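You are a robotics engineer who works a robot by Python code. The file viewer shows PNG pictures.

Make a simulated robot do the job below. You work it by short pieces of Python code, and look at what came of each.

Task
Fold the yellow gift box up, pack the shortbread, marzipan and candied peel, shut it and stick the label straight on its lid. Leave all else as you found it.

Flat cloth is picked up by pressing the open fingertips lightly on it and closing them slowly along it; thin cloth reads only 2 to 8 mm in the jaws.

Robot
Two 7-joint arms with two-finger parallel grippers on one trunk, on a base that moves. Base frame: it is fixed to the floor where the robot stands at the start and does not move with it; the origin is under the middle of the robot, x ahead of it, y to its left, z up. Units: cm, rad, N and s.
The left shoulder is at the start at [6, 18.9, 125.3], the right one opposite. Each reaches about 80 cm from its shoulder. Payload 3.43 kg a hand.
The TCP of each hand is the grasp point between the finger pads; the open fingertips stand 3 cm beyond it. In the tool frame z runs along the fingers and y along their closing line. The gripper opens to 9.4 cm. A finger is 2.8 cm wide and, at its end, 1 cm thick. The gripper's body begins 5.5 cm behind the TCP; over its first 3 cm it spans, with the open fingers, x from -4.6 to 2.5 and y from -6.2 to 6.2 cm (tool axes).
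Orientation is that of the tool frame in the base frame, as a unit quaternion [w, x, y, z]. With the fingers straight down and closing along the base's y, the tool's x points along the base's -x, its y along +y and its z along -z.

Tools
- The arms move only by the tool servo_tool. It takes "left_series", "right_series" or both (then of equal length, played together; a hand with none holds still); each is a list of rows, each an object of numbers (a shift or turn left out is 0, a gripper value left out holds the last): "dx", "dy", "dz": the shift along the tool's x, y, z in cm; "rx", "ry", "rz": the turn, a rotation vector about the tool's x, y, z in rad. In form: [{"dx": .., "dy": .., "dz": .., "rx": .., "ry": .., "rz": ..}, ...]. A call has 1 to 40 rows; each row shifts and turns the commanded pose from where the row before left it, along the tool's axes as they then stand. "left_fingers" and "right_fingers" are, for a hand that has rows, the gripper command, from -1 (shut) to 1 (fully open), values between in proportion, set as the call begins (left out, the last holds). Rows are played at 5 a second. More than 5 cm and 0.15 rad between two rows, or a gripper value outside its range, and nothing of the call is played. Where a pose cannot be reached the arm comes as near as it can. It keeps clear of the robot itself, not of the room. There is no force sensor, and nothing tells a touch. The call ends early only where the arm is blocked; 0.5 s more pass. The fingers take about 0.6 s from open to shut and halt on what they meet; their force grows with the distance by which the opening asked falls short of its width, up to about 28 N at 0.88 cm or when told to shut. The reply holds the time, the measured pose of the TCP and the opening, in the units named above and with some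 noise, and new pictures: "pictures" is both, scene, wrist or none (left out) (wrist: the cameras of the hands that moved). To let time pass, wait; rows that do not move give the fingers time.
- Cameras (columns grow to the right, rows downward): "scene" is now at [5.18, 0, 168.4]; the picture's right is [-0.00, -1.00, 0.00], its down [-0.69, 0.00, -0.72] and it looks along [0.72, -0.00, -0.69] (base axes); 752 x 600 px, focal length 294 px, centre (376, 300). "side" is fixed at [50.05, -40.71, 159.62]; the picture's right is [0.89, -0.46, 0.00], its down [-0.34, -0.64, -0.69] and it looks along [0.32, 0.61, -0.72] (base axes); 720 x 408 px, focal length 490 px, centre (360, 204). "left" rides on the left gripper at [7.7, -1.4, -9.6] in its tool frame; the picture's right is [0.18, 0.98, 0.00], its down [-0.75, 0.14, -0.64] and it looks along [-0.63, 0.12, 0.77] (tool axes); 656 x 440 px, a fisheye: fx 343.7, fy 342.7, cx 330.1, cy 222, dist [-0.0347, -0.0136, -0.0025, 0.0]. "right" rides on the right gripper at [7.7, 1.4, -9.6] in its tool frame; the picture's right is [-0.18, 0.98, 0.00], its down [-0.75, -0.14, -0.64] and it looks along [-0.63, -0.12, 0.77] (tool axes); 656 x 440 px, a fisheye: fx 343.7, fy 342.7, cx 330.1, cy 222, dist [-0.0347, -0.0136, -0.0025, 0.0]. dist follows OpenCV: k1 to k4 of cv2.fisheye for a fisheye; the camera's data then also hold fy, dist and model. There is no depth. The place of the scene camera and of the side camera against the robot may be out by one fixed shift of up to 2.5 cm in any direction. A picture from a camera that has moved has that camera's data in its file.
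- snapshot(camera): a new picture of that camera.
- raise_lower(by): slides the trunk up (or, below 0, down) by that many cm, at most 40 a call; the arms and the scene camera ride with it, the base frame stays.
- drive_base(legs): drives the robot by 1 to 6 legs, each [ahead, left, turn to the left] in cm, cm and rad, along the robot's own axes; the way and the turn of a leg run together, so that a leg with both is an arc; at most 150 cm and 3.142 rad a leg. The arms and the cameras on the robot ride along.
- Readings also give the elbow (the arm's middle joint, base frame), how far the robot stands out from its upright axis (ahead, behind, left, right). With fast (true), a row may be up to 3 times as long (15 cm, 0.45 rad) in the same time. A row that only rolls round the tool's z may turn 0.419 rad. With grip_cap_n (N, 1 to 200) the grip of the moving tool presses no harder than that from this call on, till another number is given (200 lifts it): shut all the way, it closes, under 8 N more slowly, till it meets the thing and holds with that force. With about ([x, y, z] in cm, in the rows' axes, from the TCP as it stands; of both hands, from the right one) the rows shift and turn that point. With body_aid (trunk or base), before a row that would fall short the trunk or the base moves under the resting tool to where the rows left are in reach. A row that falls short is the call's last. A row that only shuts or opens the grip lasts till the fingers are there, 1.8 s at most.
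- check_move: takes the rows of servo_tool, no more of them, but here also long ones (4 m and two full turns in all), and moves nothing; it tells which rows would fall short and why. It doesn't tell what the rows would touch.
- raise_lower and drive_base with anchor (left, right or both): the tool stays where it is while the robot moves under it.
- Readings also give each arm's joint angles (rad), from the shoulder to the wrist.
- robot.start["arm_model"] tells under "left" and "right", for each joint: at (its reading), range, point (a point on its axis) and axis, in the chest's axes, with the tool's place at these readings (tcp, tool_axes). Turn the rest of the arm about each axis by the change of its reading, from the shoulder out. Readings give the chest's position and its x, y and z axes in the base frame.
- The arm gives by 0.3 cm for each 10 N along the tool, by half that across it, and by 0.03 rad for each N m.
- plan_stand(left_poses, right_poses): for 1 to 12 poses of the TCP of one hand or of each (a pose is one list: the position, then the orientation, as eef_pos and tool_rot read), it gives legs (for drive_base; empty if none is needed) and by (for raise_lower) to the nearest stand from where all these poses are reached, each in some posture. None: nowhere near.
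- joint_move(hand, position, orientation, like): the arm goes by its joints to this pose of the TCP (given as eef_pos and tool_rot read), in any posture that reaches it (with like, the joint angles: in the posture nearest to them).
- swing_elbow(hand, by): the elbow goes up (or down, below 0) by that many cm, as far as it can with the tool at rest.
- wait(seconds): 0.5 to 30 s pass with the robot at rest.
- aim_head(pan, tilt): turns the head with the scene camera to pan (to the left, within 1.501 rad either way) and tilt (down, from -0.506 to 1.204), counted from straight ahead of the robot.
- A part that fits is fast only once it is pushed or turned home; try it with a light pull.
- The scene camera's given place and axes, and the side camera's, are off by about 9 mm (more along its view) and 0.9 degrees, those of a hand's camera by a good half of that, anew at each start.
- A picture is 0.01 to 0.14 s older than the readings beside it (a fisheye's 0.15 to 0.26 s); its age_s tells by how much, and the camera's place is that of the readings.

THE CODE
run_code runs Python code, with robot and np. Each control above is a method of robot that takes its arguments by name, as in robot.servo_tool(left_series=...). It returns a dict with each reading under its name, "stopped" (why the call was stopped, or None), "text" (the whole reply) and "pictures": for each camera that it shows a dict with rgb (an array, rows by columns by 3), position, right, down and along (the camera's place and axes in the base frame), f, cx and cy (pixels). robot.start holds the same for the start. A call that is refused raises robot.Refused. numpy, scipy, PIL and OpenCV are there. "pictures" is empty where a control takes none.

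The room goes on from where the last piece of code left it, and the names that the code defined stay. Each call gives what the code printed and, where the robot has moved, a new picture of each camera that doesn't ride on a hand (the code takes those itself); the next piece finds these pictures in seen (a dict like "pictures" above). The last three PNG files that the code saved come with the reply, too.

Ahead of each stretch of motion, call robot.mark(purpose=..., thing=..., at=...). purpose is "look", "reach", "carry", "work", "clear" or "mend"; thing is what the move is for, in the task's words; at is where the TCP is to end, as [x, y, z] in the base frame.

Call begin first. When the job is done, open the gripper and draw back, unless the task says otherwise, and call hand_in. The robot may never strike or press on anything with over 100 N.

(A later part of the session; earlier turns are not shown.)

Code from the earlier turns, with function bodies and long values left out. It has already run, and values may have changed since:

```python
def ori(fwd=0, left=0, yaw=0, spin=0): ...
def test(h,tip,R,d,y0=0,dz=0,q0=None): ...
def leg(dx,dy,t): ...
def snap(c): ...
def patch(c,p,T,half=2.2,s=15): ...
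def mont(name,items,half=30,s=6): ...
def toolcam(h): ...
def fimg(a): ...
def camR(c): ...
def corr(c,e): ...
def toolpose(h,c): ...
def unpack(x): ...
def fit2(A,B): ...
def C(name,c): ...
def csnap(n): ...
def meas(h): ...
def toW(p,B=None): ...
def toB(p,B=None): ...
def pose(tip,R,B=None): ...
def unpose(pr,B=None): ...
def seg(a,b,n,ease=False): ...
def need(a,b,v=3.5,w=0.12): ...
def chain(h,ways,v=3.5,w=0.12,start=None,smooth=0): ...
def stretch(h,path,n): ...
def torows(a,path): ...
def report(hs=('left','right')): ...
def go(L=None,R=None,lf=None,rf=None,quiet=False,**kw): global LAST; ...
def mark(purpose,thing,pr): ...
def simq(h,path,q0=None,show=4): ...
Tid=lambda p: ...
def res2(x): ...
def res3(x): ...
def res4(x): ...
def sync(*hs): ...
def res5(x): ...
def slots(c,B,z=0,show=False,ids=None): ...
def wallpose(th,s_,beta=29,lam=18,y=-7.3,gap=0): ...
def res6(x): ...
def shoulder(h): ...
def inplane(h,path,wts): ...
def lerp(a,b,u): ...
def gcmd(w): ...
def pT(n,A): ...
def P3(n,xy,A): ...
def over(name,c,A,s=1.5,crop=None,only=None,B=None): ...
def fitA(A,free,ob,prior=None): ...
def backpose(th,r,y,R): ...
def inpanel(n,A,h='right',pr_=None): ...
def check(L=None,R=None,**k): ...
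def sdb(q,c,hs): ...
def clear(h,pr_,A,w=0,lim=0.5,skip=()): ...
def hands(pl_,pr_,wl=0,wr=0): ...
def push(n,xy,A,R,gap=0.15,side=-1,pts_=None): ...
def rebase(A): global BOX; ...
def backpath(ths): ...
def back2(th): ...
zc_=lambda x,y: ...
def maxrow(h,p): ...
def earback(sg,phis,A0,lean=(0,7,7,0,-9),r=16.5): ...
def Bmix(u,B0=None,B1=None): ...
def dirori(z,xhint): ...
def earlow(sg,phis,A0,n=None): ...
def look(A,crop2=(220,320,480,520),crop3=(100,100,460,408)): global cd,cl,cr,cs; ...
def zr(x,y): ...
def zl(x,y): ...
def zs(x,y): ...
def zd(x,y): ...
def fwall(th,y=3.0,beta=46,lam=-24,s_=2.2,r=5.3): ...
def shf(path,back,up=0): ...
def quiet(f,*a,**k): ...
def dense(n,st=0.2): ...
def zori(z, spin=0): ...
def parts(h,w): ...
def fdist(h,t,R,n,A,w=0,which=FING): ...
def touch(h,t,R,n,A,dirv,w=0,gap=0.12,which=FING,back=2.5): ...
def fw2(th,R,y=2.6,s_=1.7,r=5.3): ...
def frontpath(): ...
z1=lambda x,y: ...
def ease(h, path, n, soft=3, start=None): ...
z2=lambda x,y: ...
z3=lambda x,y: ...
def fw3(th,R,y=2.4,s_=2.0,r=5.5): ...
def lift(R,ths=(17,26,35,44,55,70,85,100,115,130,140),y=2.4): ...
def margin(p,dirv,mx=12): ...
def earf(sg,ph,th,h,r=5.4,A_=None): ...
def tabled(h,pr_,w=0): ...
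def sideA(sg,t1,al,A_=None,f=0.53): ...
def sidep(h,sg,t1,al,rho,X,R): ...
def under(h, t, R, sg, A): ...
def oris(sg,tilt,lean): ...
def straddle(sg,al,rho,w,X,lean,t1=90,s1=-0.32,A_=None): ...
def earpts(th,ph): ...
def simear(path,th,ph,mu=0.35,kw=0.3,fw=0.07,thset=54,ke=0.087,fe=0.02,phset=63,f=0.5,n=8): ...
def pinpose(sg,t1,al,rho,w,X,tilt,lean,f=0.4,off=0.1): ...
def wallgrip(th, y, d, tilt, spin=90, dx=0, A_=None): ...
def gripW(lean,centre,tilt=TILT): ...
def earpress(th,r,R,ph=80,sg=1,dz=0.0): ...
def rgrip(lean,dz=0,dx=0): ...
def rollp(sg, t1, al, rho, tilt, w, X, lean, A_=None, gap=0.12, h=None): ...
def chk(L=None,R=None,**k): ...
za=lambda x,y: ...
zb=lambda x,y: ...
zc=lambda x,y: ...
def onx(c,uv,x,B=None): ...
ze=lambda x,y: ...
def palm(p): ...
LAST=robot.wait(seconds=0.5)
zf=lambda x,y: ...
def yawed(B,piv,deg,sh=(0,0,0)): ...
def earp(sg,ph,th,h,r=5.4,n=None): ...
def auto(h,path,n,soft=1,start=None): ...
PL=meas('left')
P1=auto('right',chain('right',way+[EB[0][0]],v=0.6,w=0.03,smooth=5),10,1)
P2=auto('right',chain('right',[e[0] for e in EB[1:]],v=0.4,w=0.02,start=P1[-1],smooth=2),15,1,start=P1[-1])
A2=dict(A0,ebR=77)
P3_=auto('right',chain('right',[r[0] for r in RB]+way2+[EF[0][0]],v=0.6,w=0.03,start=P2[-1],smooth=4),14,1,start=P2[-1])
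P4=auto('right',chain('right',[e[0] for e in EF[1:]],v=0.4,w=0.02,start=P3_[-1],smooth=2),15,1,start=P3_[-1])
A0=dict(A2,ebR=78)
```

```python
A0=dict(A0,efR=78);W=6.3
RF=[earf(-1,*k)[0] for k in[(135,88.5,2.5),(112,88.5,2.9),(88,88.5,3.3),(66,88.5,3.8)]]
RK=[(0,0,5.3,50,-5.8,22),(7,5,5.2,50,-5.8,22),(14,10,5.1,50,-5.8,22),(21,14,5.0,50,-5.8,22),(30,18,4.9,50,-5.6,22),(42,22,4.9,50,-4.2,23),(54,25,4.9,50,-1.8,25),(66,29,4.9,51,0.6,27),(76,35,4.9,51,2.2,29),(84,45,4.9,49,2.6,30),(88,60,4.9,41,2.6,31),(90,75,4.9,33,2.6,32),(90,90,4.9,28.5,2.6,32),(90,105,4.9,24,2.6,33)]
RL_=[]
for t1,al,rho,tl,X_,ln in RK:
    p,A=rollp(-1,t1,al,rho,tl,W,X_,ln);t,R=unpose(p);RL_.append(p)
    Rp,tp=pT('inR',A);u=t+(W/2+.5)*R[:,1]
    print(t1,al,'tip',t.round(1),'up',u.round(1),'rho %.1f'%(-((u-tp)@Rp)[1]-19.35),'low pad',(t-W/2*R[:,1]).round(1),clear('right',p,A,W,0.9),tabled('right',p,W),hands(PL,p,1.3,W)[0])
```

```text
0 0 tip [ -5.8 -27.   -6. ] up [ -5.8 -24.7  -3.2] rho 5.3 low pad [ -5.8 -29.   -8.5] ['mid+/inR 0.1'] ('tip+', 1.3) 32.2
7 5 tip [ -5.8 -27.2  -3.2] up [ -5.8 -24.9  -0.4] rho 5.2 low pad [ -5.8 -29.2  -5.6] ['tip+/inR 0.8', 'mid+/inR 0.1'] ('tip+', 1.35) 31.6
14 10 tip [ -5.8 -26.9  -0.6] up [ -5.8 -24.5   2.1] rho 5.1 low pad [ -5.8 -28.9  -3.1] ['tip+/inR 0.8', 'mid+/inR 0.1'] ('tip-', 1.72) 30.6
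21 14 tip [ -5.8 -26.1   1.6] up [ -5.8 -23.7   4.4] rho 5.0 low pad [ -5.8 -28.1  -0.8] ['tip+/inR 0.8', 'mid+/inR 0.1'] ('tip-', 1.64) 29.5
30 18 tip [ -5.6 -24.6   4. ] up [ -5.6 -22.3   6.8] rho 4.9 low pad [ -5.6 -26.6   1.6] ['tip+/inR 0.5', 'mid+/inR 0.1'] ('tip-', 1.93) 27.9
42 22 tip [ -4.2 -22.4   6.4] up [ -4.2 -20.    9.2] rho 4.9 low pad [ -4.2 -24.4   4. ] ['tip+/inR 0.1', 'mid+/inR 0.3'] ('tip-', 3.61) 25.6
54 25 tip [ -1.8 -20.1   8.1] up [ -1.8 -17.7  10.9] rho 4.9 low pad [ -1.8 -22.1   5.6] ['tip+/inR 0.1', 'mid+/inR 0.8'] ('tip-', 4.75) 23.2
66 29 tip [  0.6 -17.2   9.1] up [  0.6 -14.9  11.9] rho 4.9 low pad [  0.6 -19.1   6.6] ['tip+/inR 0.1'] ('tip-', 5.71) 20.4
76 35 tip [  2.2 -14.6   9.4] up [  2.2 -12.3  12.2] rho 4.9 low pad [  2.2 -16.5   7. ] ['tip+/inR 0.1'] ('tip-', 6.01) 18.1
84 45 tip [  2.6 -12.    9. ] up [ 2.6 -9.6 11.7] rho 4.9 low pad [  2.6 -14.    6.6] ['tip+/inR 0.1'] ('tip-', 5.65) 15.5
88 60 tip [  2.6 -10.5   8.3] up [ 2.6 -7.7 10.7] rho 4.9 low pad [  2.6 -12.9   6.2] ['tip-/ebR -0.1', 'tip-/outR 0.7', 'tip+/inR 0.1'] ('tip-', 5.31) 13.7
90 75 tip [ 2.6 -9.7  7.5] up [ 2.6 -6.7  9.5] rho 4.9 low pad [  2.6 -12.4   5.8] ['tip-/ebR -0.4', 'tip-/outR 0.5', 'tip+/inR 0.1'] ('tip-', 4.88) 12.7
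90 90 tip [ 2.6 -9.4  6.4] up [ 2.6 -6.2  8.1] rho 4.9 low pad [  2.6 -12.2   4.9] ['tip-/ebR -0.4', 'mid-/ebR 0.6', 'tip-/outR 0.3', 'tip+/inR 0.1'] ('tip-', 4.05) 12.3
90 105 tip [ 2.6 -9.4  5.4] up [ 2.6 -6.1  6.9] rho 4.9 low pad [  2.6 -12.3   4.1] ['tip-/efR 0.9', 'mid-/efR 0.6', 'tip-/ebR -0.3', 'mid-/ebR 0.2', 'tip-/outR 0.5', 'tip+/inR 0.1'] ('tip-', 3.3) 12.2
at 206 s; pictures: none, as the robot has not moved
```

```python
Rh=oris(-1,50,22)
Pa=auto('right',chain('right',RF,v=0.5,w=0.03,smooth=2),6,1)
way=[pose((-5.2,-20,5.8),oris(-1,50,16)),pose((-8.6,-26.5,3.8),Rh),pose((-9.3,-29.0,-1.5),Rh),pose((-8.0,-28.8,-6.3),Rh),pose((-5.9,-27.1,-6.6),Rh)]
Pb=auto('right',chain('right',way,v=0.6,w=0.03,start=Pa[-1],smooth=4),13,1,start=Pa[-1])
print([(clear('right',p,A0,W if i>1 else 2,1.0),tabled('right',p,W)[1]) for i,p in enumerate(Pb)])
Pc=auto('right',chain('right',RL_[:5],v=0.4,w=0.02,start=Pb[-1],smooth=2),11,2,start=Pb[-1])
Pd=auto('right',chain('right',RL_[5:9],v=0.4,w=0.02,start=Pc[-1],smooth=2),13,1,start=Pc[-1])
Pe=auto('right',chain('right',RL_[9:],v=0.4,w=0.02,start=Pd[-1],smooth=2),15,1,start=Pd[-1])
chk(R=Pa+Pb+Pc);chk(R=chain('right',[Pc[-1]+(5,)])+Pd+Pe);simq('right',Pa+Pb+Pc+Pd+Pe,show=5)
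```

```text
[([], 1.08), ([], 1.88), ([], 2.74), ([], 2.99), ([], 3.27), ([], 3.99), ([], 4.64), ([], 4.95), ([], 5.26), (['tip+/inR 0.8'], 4.53), ([], 3.88), (['mid+/inR 1.0'], 2.34), (['mid+/inR 0.6'], 1.41)]
every row is in reach
every row is in reach
4 [ 0.35  1.11  0.36  1.84 -1.53 -0.92  1.35] 0.0 0.0 dq 0.09 wrist [ 33. -29. -22.]
9 [ 0.67  1.    0.47  1.96 -1.54 -0.89  0.97] 0.0 0.0 dq 0.09 wrist [ 26. -35. -20.]
14 [ 1.    1.24  0.44  1.75 -1.78 -0.84  0.92] 0.0 0.0 dq 0.07 wrist [ 20. -41. -27.]
19 [ 0.87  1.42  0.4   1.55 -1.68 -0.88  0.97] 0.0 0.0 dq 0.01 wrist [ 23. -40. -32.]
24 [ 0.86  1.23  0.43  1.73 -1.67 -0.88  0.95] 0.0 0.0 dq 0.04 wrist [ 23. -39. -27.]
29 [ 0.8   1.06  0.46  1.9  -1.58 -0.9   0.91] 0.0 0.0 dq 0.02 wrist [ 24. -37. -22.]
34 [ 0.64  0.95  0.48  1.99 -1.4  -0.96  0.91] 0.0 0.0 dq 0.04 wrist [ 26. -34. -19.]
39 [ 0.44  0.9   0.49  2.   -1.19 -1.05  0.94] 0.0 0.0 dq 0.04 wrist [ 29. -30. -18.]
44 [ 0.27  0.88  0.51  2.   -0.99 -1.1   0.93] 0.0 0.0 dq 0.05 wrist [ 30. -26. -17.]
49 [ 0.06  0.83  0.54  2.03 -0.68 -1.06  0.83] 0.0 0.0 dq 0.07 wrist [ 30. -20. -16.]
54 [-0.12  0.8   0.54  2.03 -0.37 -0.96  0.69] 0.0 0.0 dq 0.06 wrist [ 30. -16. -16.]
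57 [-0.2   0.82  0.55  2.01 -0.21 -0.93  0.61] 0.0 0.0 dq 0.03 wrist [ 30. -14. -16.]
at 206 s; pictures: scene, side
```

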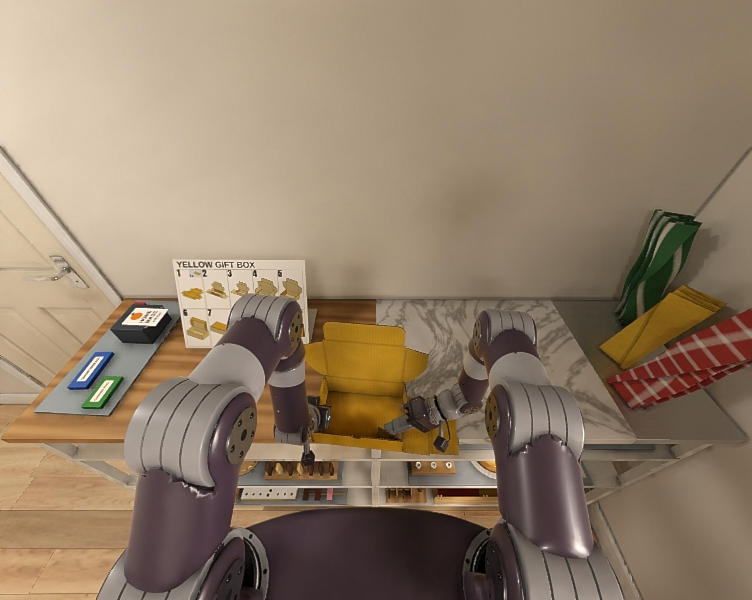

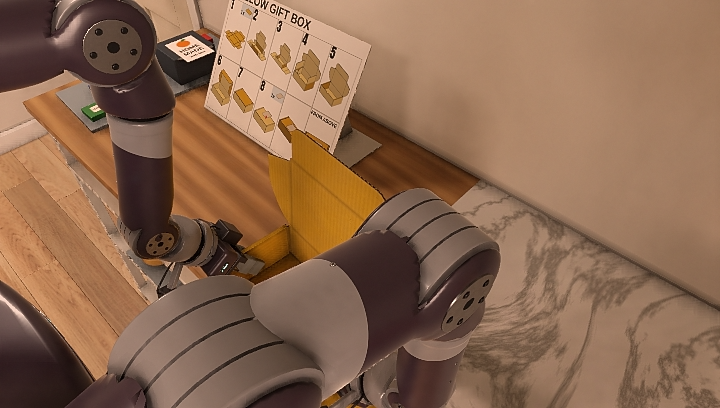

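```python
Pab=auto('right',chain('right',RF+way,v=0.5,w=0.03,smooth=4),18,1)
k=[i for i,p in enumerate(Pab) if unpose(p)[0][1]<-18][0]+1
print(k,[(clear('right',p,A0,W if i>=k else 0,0.9),tabled('right',p,W if i>=k else 0)[1]) for i,p in enumerate(Pab)][3:])
mark('reach','right side wall of the gift box',Pab[-1])
go(R=Pab[:k],quiet=True);go(R=Pab[k:],rf=gcmd(W))
look(A0)
```

```text
7 [(['tip+/efR 0.0', 'tip-/efR 0.5'], 2.91), ([], 3.42), ([], 4.1), ([], 4.86), ([], 3.01), ([], 3.08), ([], 3.59), ([], 4.37), ([], 4.75), ([], 5.06), ([], 5.12), (['tip+/inR 0.6'], 4.41), ([], 3.8), ([], 2.28), (['mid+/inR 0.6'], 1.41)]
left tip [ 0.41 11.35  2.4 ] err [ 0.03 -0.1   0.25] rot [-0.1 -0.5  0.2] open 1.32 q [-0.14  0.81  0.68  1.9   0.03 -0.85  0.02]
right tip [ -5.87 -27.31  -6.69] err [ 0.03 -0.21 -0.09] rot [-0.5  0.4 -0.2] open 6.34 q [ 0.88  1.42  0.41  1.54 -1.69 -0.87  0.97]
at 210 s; pictures: scene, side, o1.png, o2.png, o3.png
```

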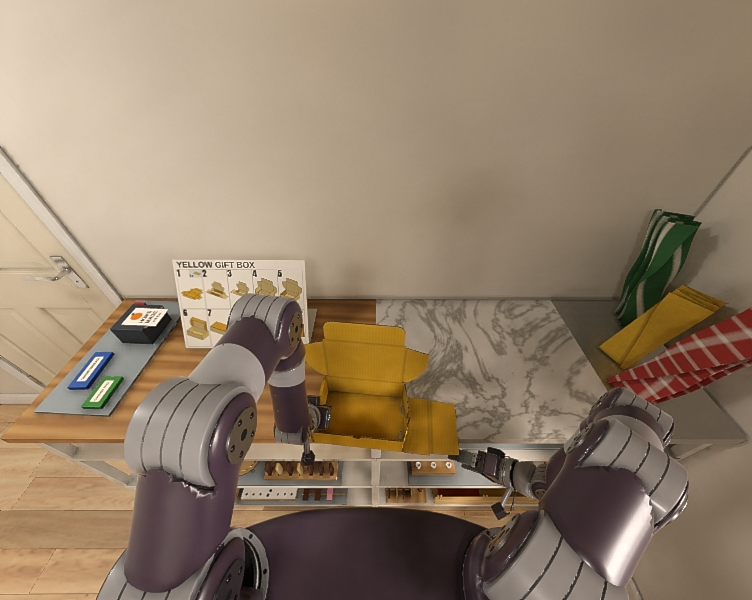

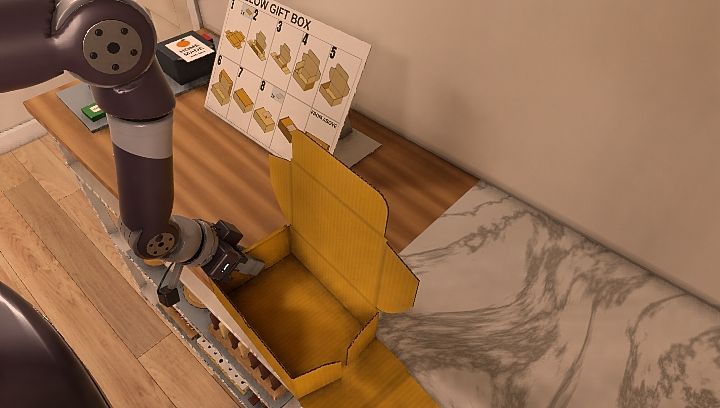

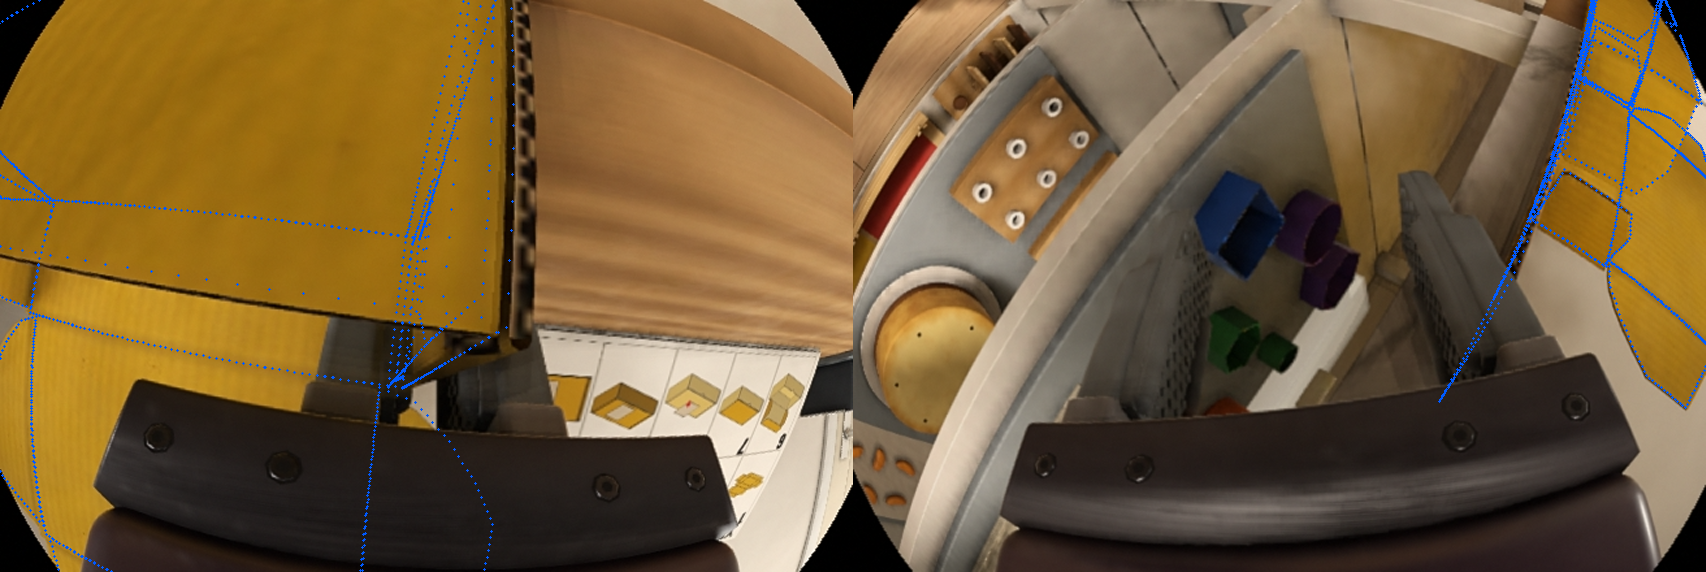

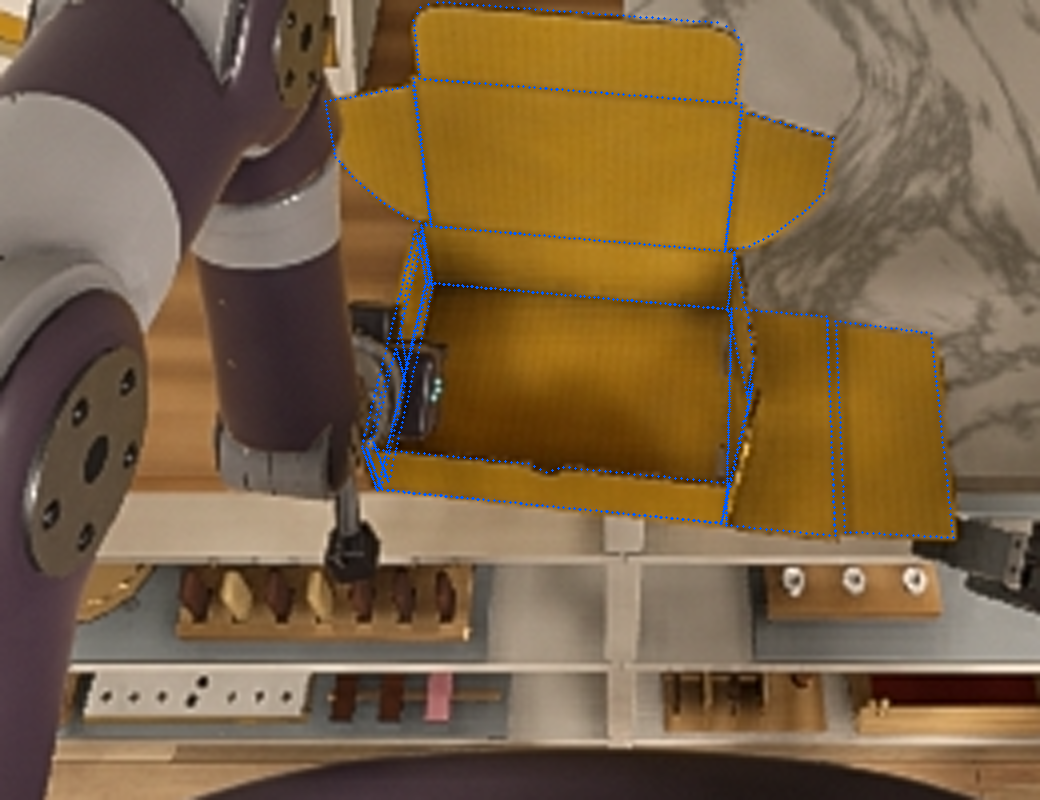

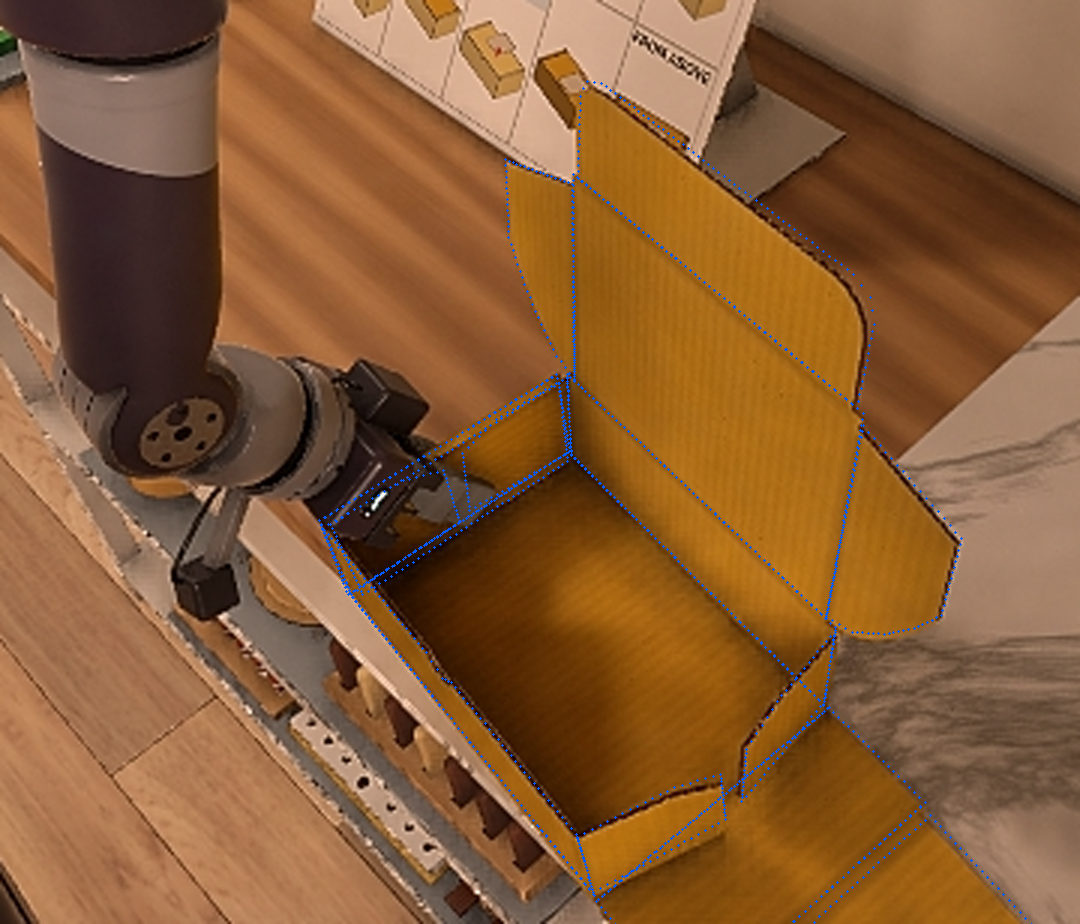

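```python
A0['efR']=75
Pc=auto('right',chain('right',RL_[:6],v=0.4,w=0.02,smooth=2),14,2)
mark('work','right side wall of the gift box',Pc[-1]);go(R=Pc)
look(sideA(-1,42,22),crop3=(160,150,520,408))
```

```text
left tip [ 0.5  11.48  2.36] err [0.12 0.02 0.21] rot [-0.4 -0.3  0.9] open 1.32 q [-0.15  0.81  0.68  1.9   0.04 -0.85  0.03]
right tip [ -4.2  -22.4    6.41] err [ 0.   -0.03 -0.02] rot [-0.1  0.3  0.1] open 6.33 q [ 0.7   0.96  0.5   1.96 -1.47 -0.93  0.9 ]
at 213 s; pictures: scene, side, o1.png, o2.png, o3.png
```

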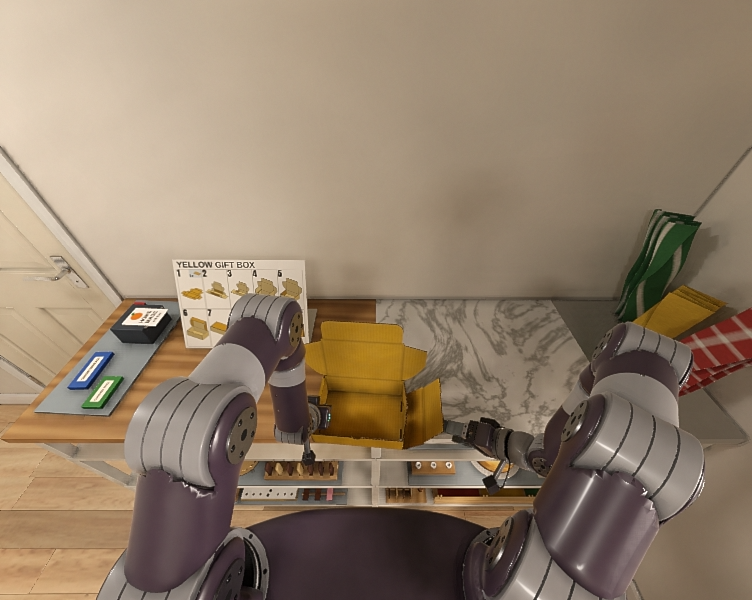

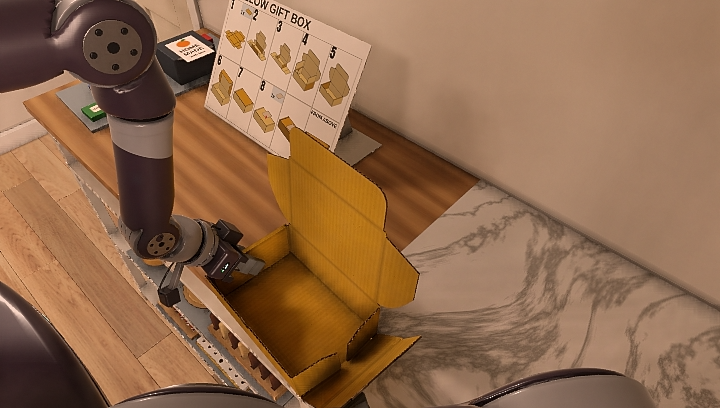

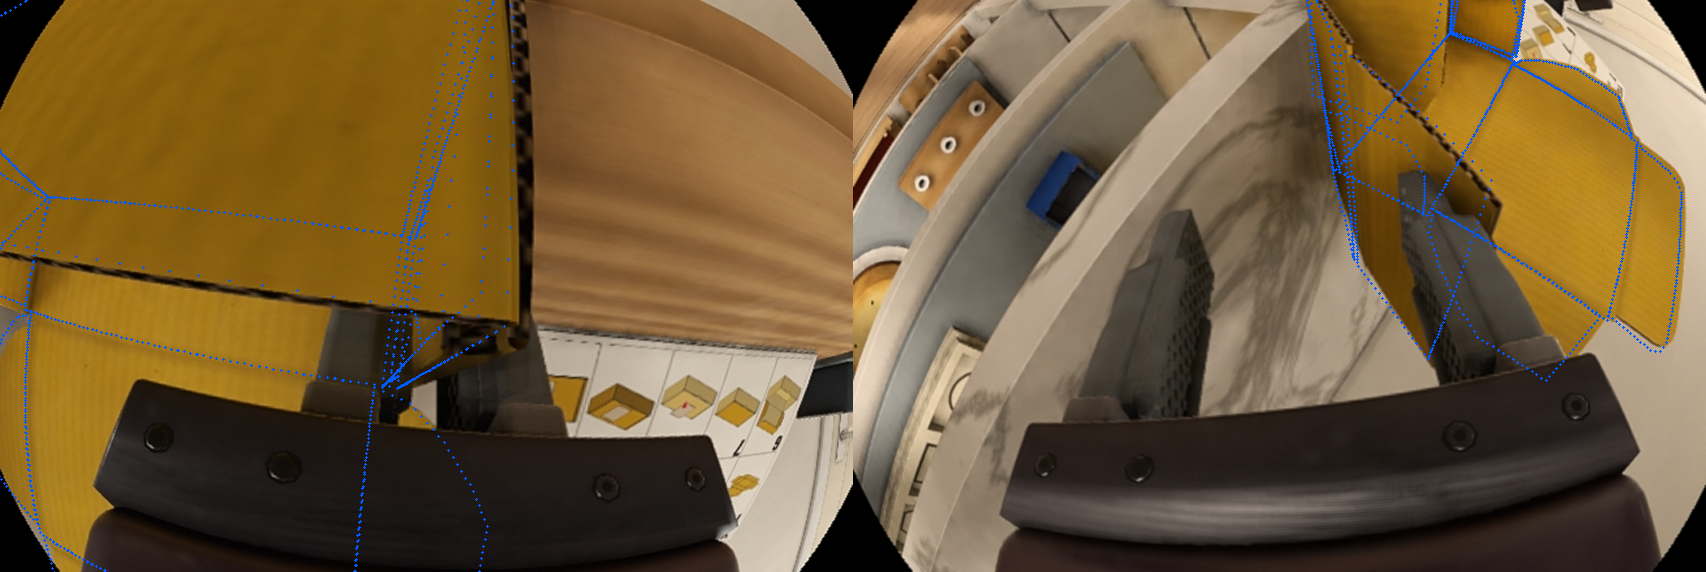

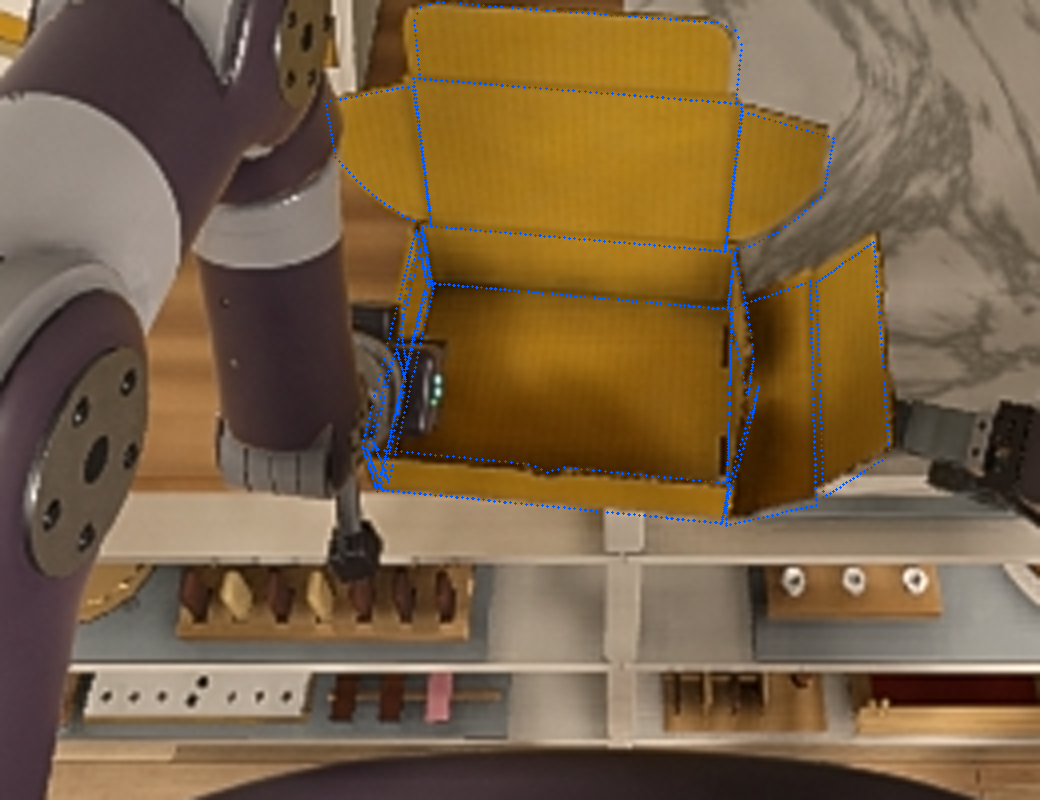

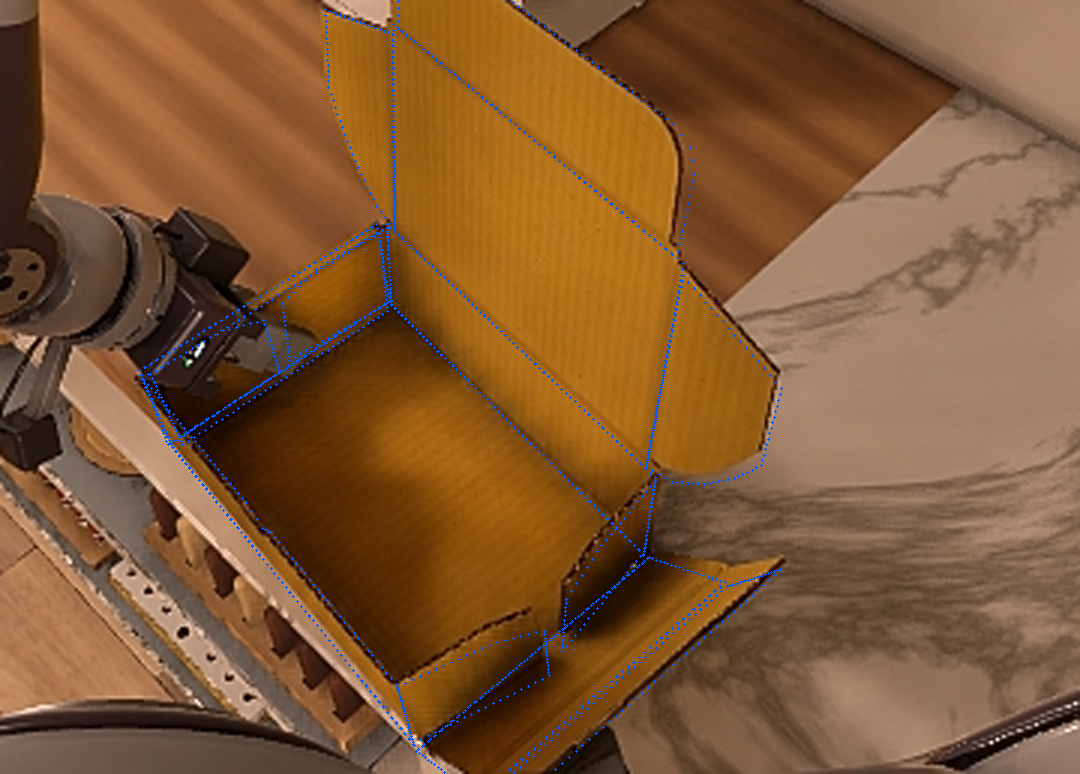

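```python
Pd=auto('right',chain('right',RL_[6:9],v=0.4,w=0.02,smooth=2),11,1)
mark('work','right side wall of the gift box',Pd[-1]);go(R=Pd)
look(sideA(-1,79,30),crop3=(160,150,520,408))
```

```text
left tip [ 0.38 11.51  2.33] err [0.   0.06 0.18] rot [-0.1 -0.4  0.5] open 1.32 q [-0.15  0.81  0.68  1.9   0.04 -0.85  0.02]
right tip [  2.29 -14.39   9.43] err [0.09 0.16 0.01] rot [-0.3  0.1  0.2] open 6.33 q [ 0.32  0.87  0.53  1.98 -1.06 -1.09  0.94]
at 216 s; pictures: scene, side, o1.png, o2.png, o3.png
```

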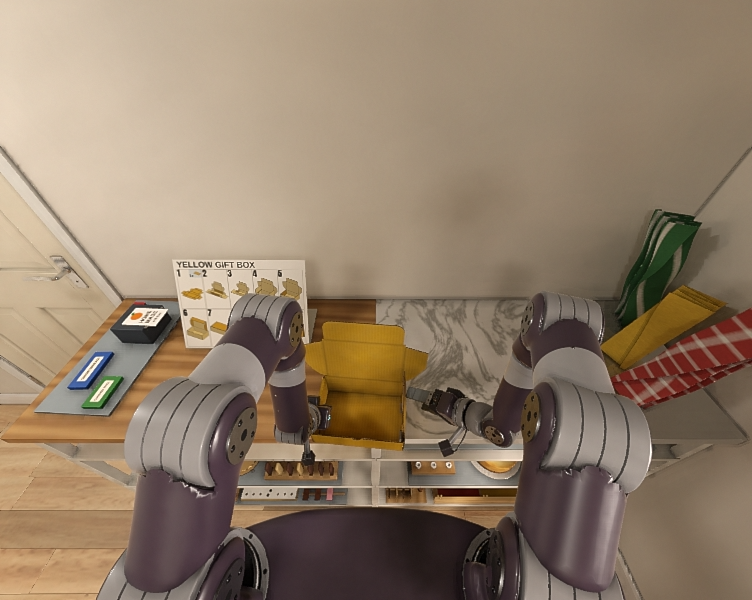

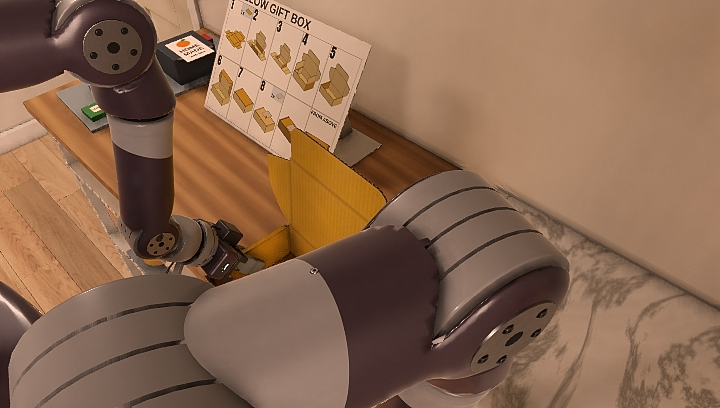

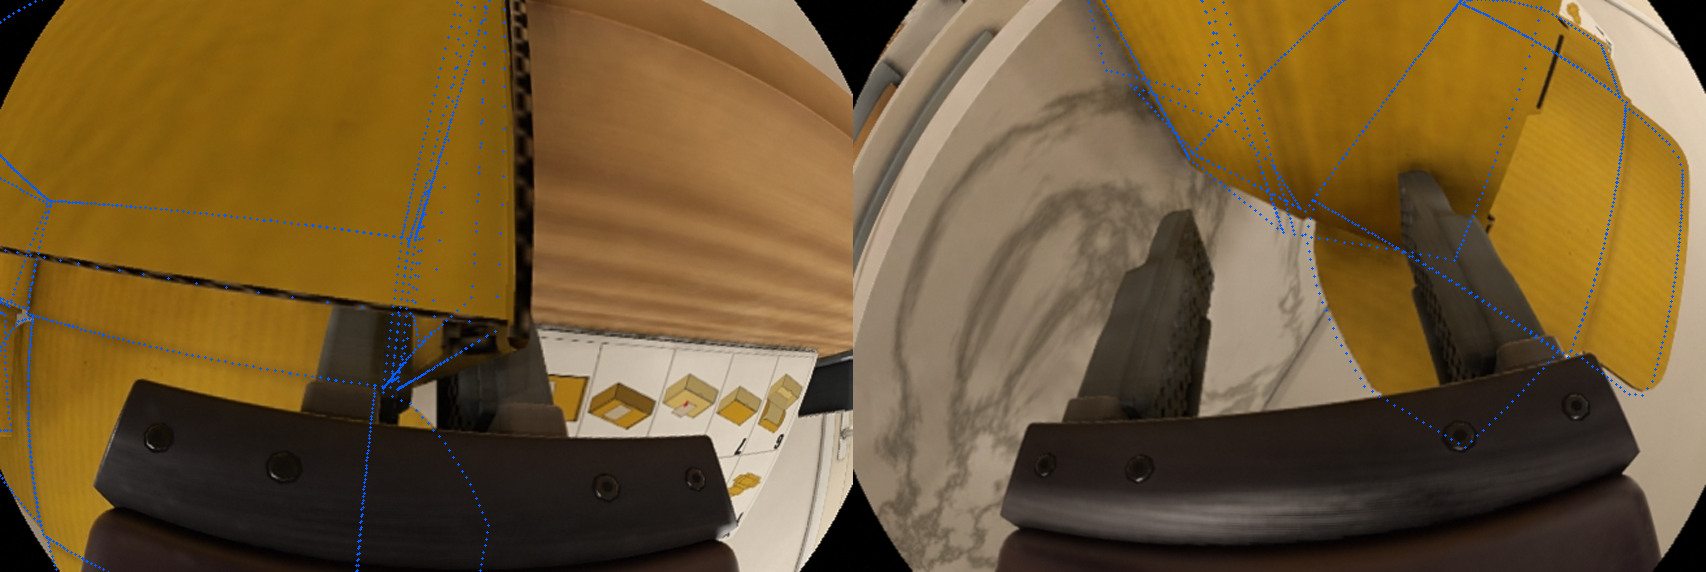

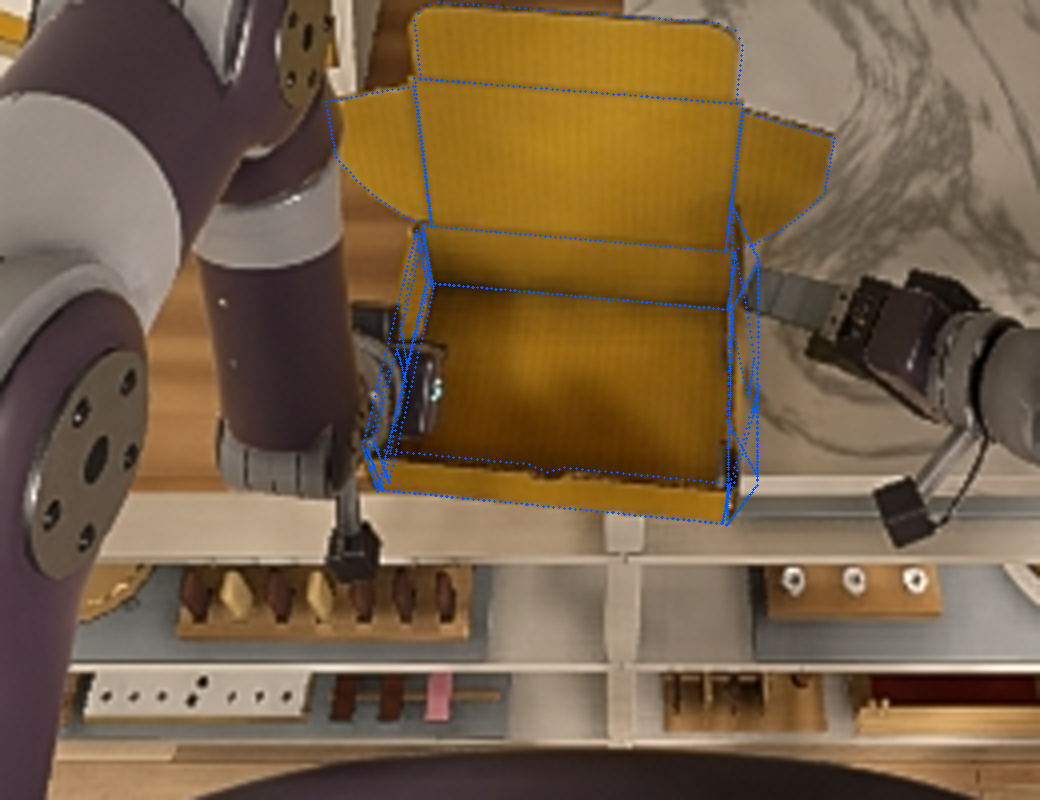

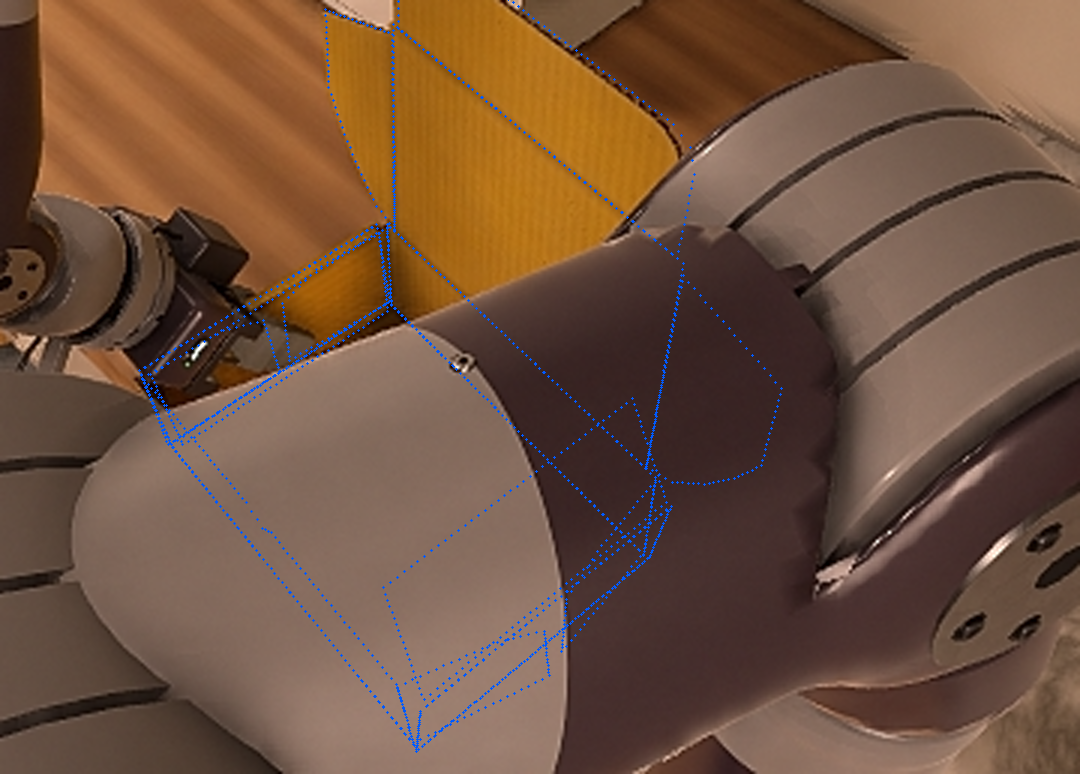

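```python
K=[(87,30,5.1,50,2.6,30),(88,45,5.0,47,2.6,30),(89,60,4.9,41,2.6,31)]
Pe=auto('right',chain('right',[rollp(-1,t1,al,rho,tl,W,X_,ln)[0] for t1,al,rho,tl,X_,ln in K],v=0.3,w=0.02,smooth=2),8,1)
mark('work','right side wall of the gift box',Pe[-1]);go(R=Pe)
look(dict(sideA(-1,89,60),front=86,efR=90,ebR=90),crop3=(160,150,520,408))
```

```text
left tip [ 0.33 11.57  2.33] err [-0.04  0.11  0.18] rot [ 0.1 -0.3  0.6] open 1.32 q [-0.15  0.81  0.68  1.9   0.04 -0.85  0.01]
right tip [  2.65 -10.37   8.21] err [ 0.05 -0.05 -0.03] rot [-0.3  0.1 -0. ] open 6.33 q [ 0.04  0.8   0.57  2.02 -0.67 -1.05  0.83]
at 218 s; pictures: scene, side, o1.png, o2.png, o3.png
```

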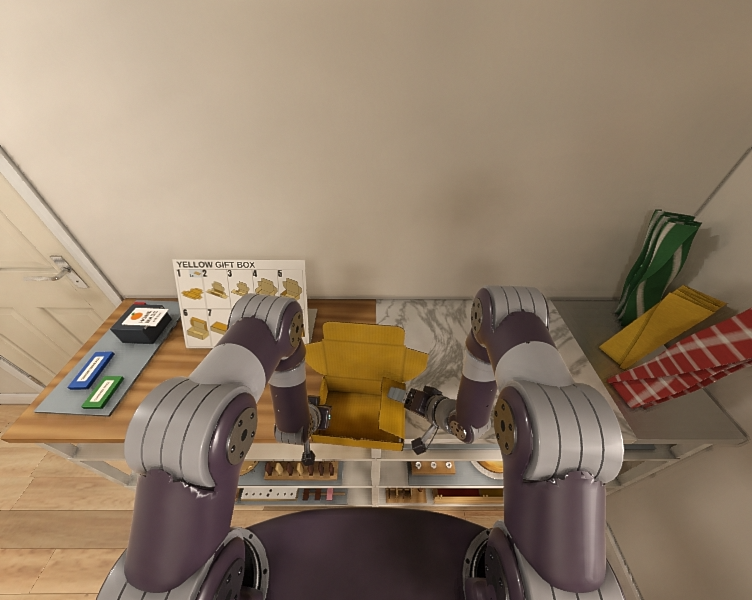

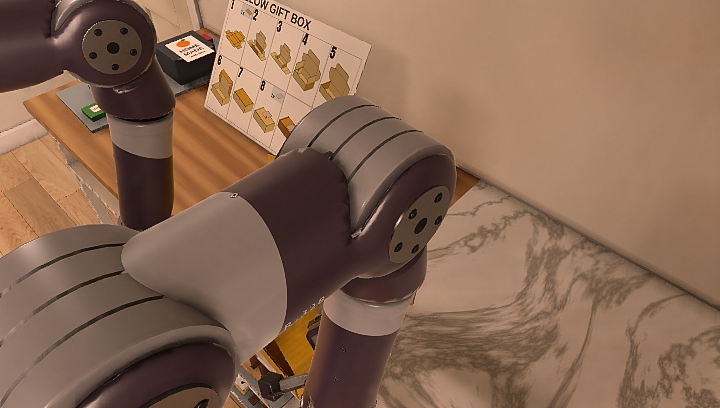

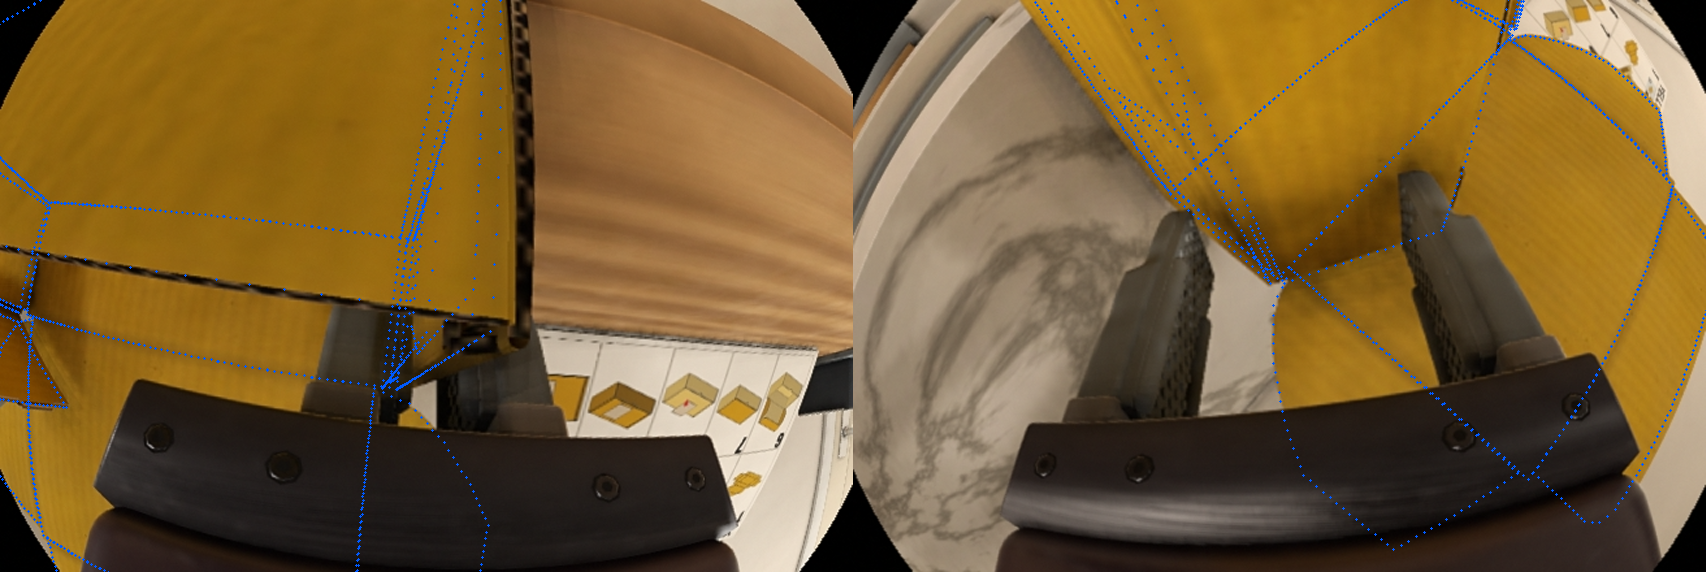

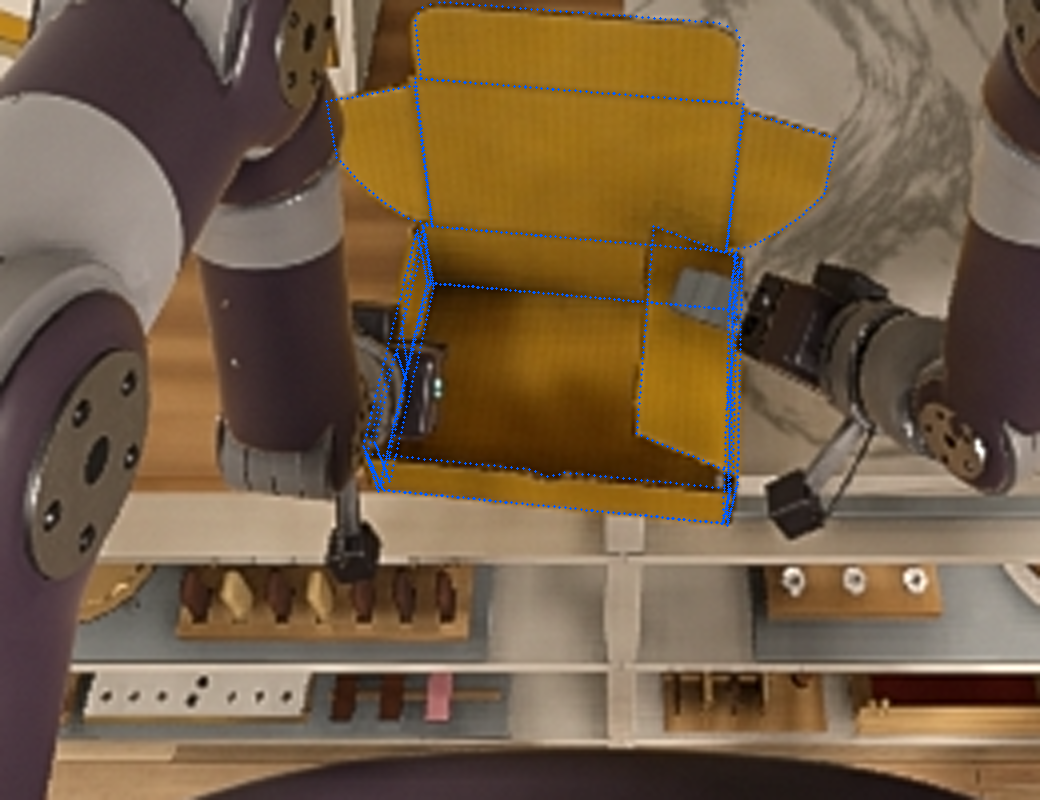

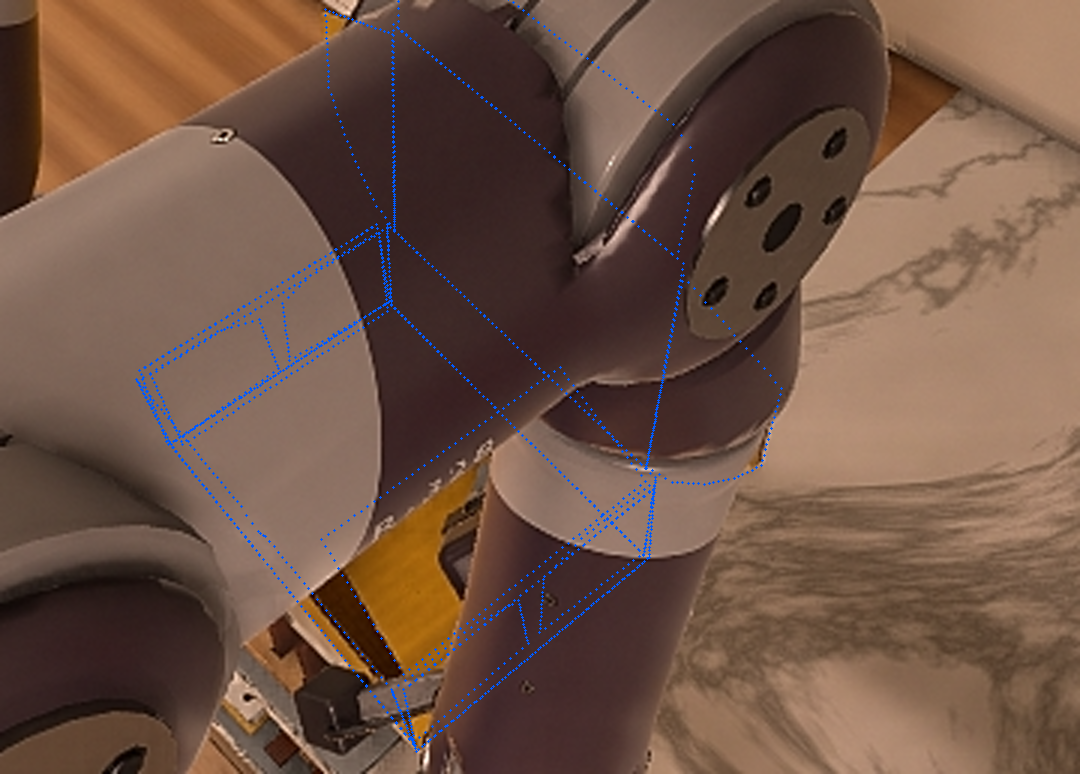

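```python
A0.update(front=86.5,efR=90,ebR=90)
K=[(89,60,4.9,41,2.6,31),(90,75,4.9,33,2.6,32),(90,90,4.9,28,2.6,32),(90,105,4.8,21,2.6,33),(89,120,4.7,12,2.6,33.5),(88,134,4.55,4,2.6,34),(87,147,4.45,0,2.6,34)]
RL2=[]
for t1,al,rho,tl,X_,ln in K:
    p,A=rollp(-1,t1,al,rho,tl,W,X_,ln);t,R=unpose(p);RL2.append(p);Rp,tp=pT('inR',A)
    q=np.array([((t+R@[1.32,y,-0.1])-tp)@Rp for y in(W/2,W/2+1)])
    print(t1,al,'tip',t.round(2),'rho',(-q[:,1]-19.35).round(1),'depth',q[:,2].round(2),'low pad',(t-W/2*R[:,1]).round(1),clear('right',p,A,W,1.0,skip=('inR',)),hands(PL,p,1.3,W)[0])
Pf=auto('right',chain('right',RL2[1:],v=0.3,w=0.02,smooth=2),17,1)
Rr=oris(-1,0,34);pe=pose((2.6,-11.35,0.0),Rr)
chk(R=Pf+chain('right',[pe],start=Pf[-1],v=1));simq('right',Pf+chain('right',[pe],start=Pf[-1],v=1));print(hands(PL,pe,1.3,1.3),LAST['left_elbow'],LAST['right_elbow'])
```

```text
89 60 tip [  2.6  -10.31   8.25] rho [4.5 5.5] depth [-0.04 -0.22] low pad [  2.6 -12.7   6.2] ['tip-/outR 0.6'] 13.5
90 75 tip [ 2.6  -9.71  7.48] rho [4.6 5.6] depth [-0.04 -0.35] low pad [  2.6 -12.4   5.8] ['tip-/ebR 0.7', 'tip-/outR 0.5'] 12.7
90 90 tip [ 2.6  -9.44  6.44] rho [4.7 5.6] depth [ 0.01 -0.46] low pad [  2.6 -12.2   5. ] ['tip-/ebR 0.7', 'tip-/outR 0.4'] 12.3
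90 105 tip [ 2.6  -9.63  5.53] rho [4.8 5.6] depth [ 0.02 -0.57] low pad [  2.6 -12.6   4.4] ['tip-/outR 0.8'] 12.3
89 120 tip [  2.6  -10.2    4.94] rho [4.7 5.5] depth [-0.02 -0.67] low pad [  2.6 -13.3   4.3] [] 12.3
88 134 tip [  2.6  -10.91   4.53] rho [4.7 5.4] depth [-0.06 -0.78] low pad [  2.6 -14.1   4.3] [] 12.2
87 147 tip [  2.6  -11.68   4.01] rho [4.7 5.3] depth [-0.07 -0.88] low pad [  2.6 -14.8   4. ] [] 12.5
every row is in reach
3 [-0.09  0.78  0.57  2.02 -0.44 -0.97  0.73] 0.0 0.0 dq 0.07 wrist [ 30. -17. -16.]
7 [-0.22  0.78  0.57  2.   -0.17 -0.89  0.58] 0.0 0.0 dq 0.07 wrist [ 30. -13. -16.]
11 [-0.32  0.79  0.55  1.99  0.09 -0.8   0.38] 0.0 0.0 dq 0.07 wrist [ 30. -11. -16.]
15 [-0.41  0.83  0.51  1.98  0.37 -0.75  0.15] 0.0 0.0 dq 0.06 wrist [ 30.  -8. -16.]
19 [-0.42  0.92  0.52  1.91  0.4  -0.77  0.14] 0.0 0.0 dq 0.03 wrist [ 30.  -8. -19.]
21 [-0.42  0.97  0.52  1.86  0.4  -0.78  0.15] 0.0 0.0 dq 0.03 wrist [ 30.  -8. -20.]
(12.1, 'body', 'body') [48.0, 8.79, 137.23] [59.59, -23.88, 139.03]
at 218 s; pictures: scene, side
```

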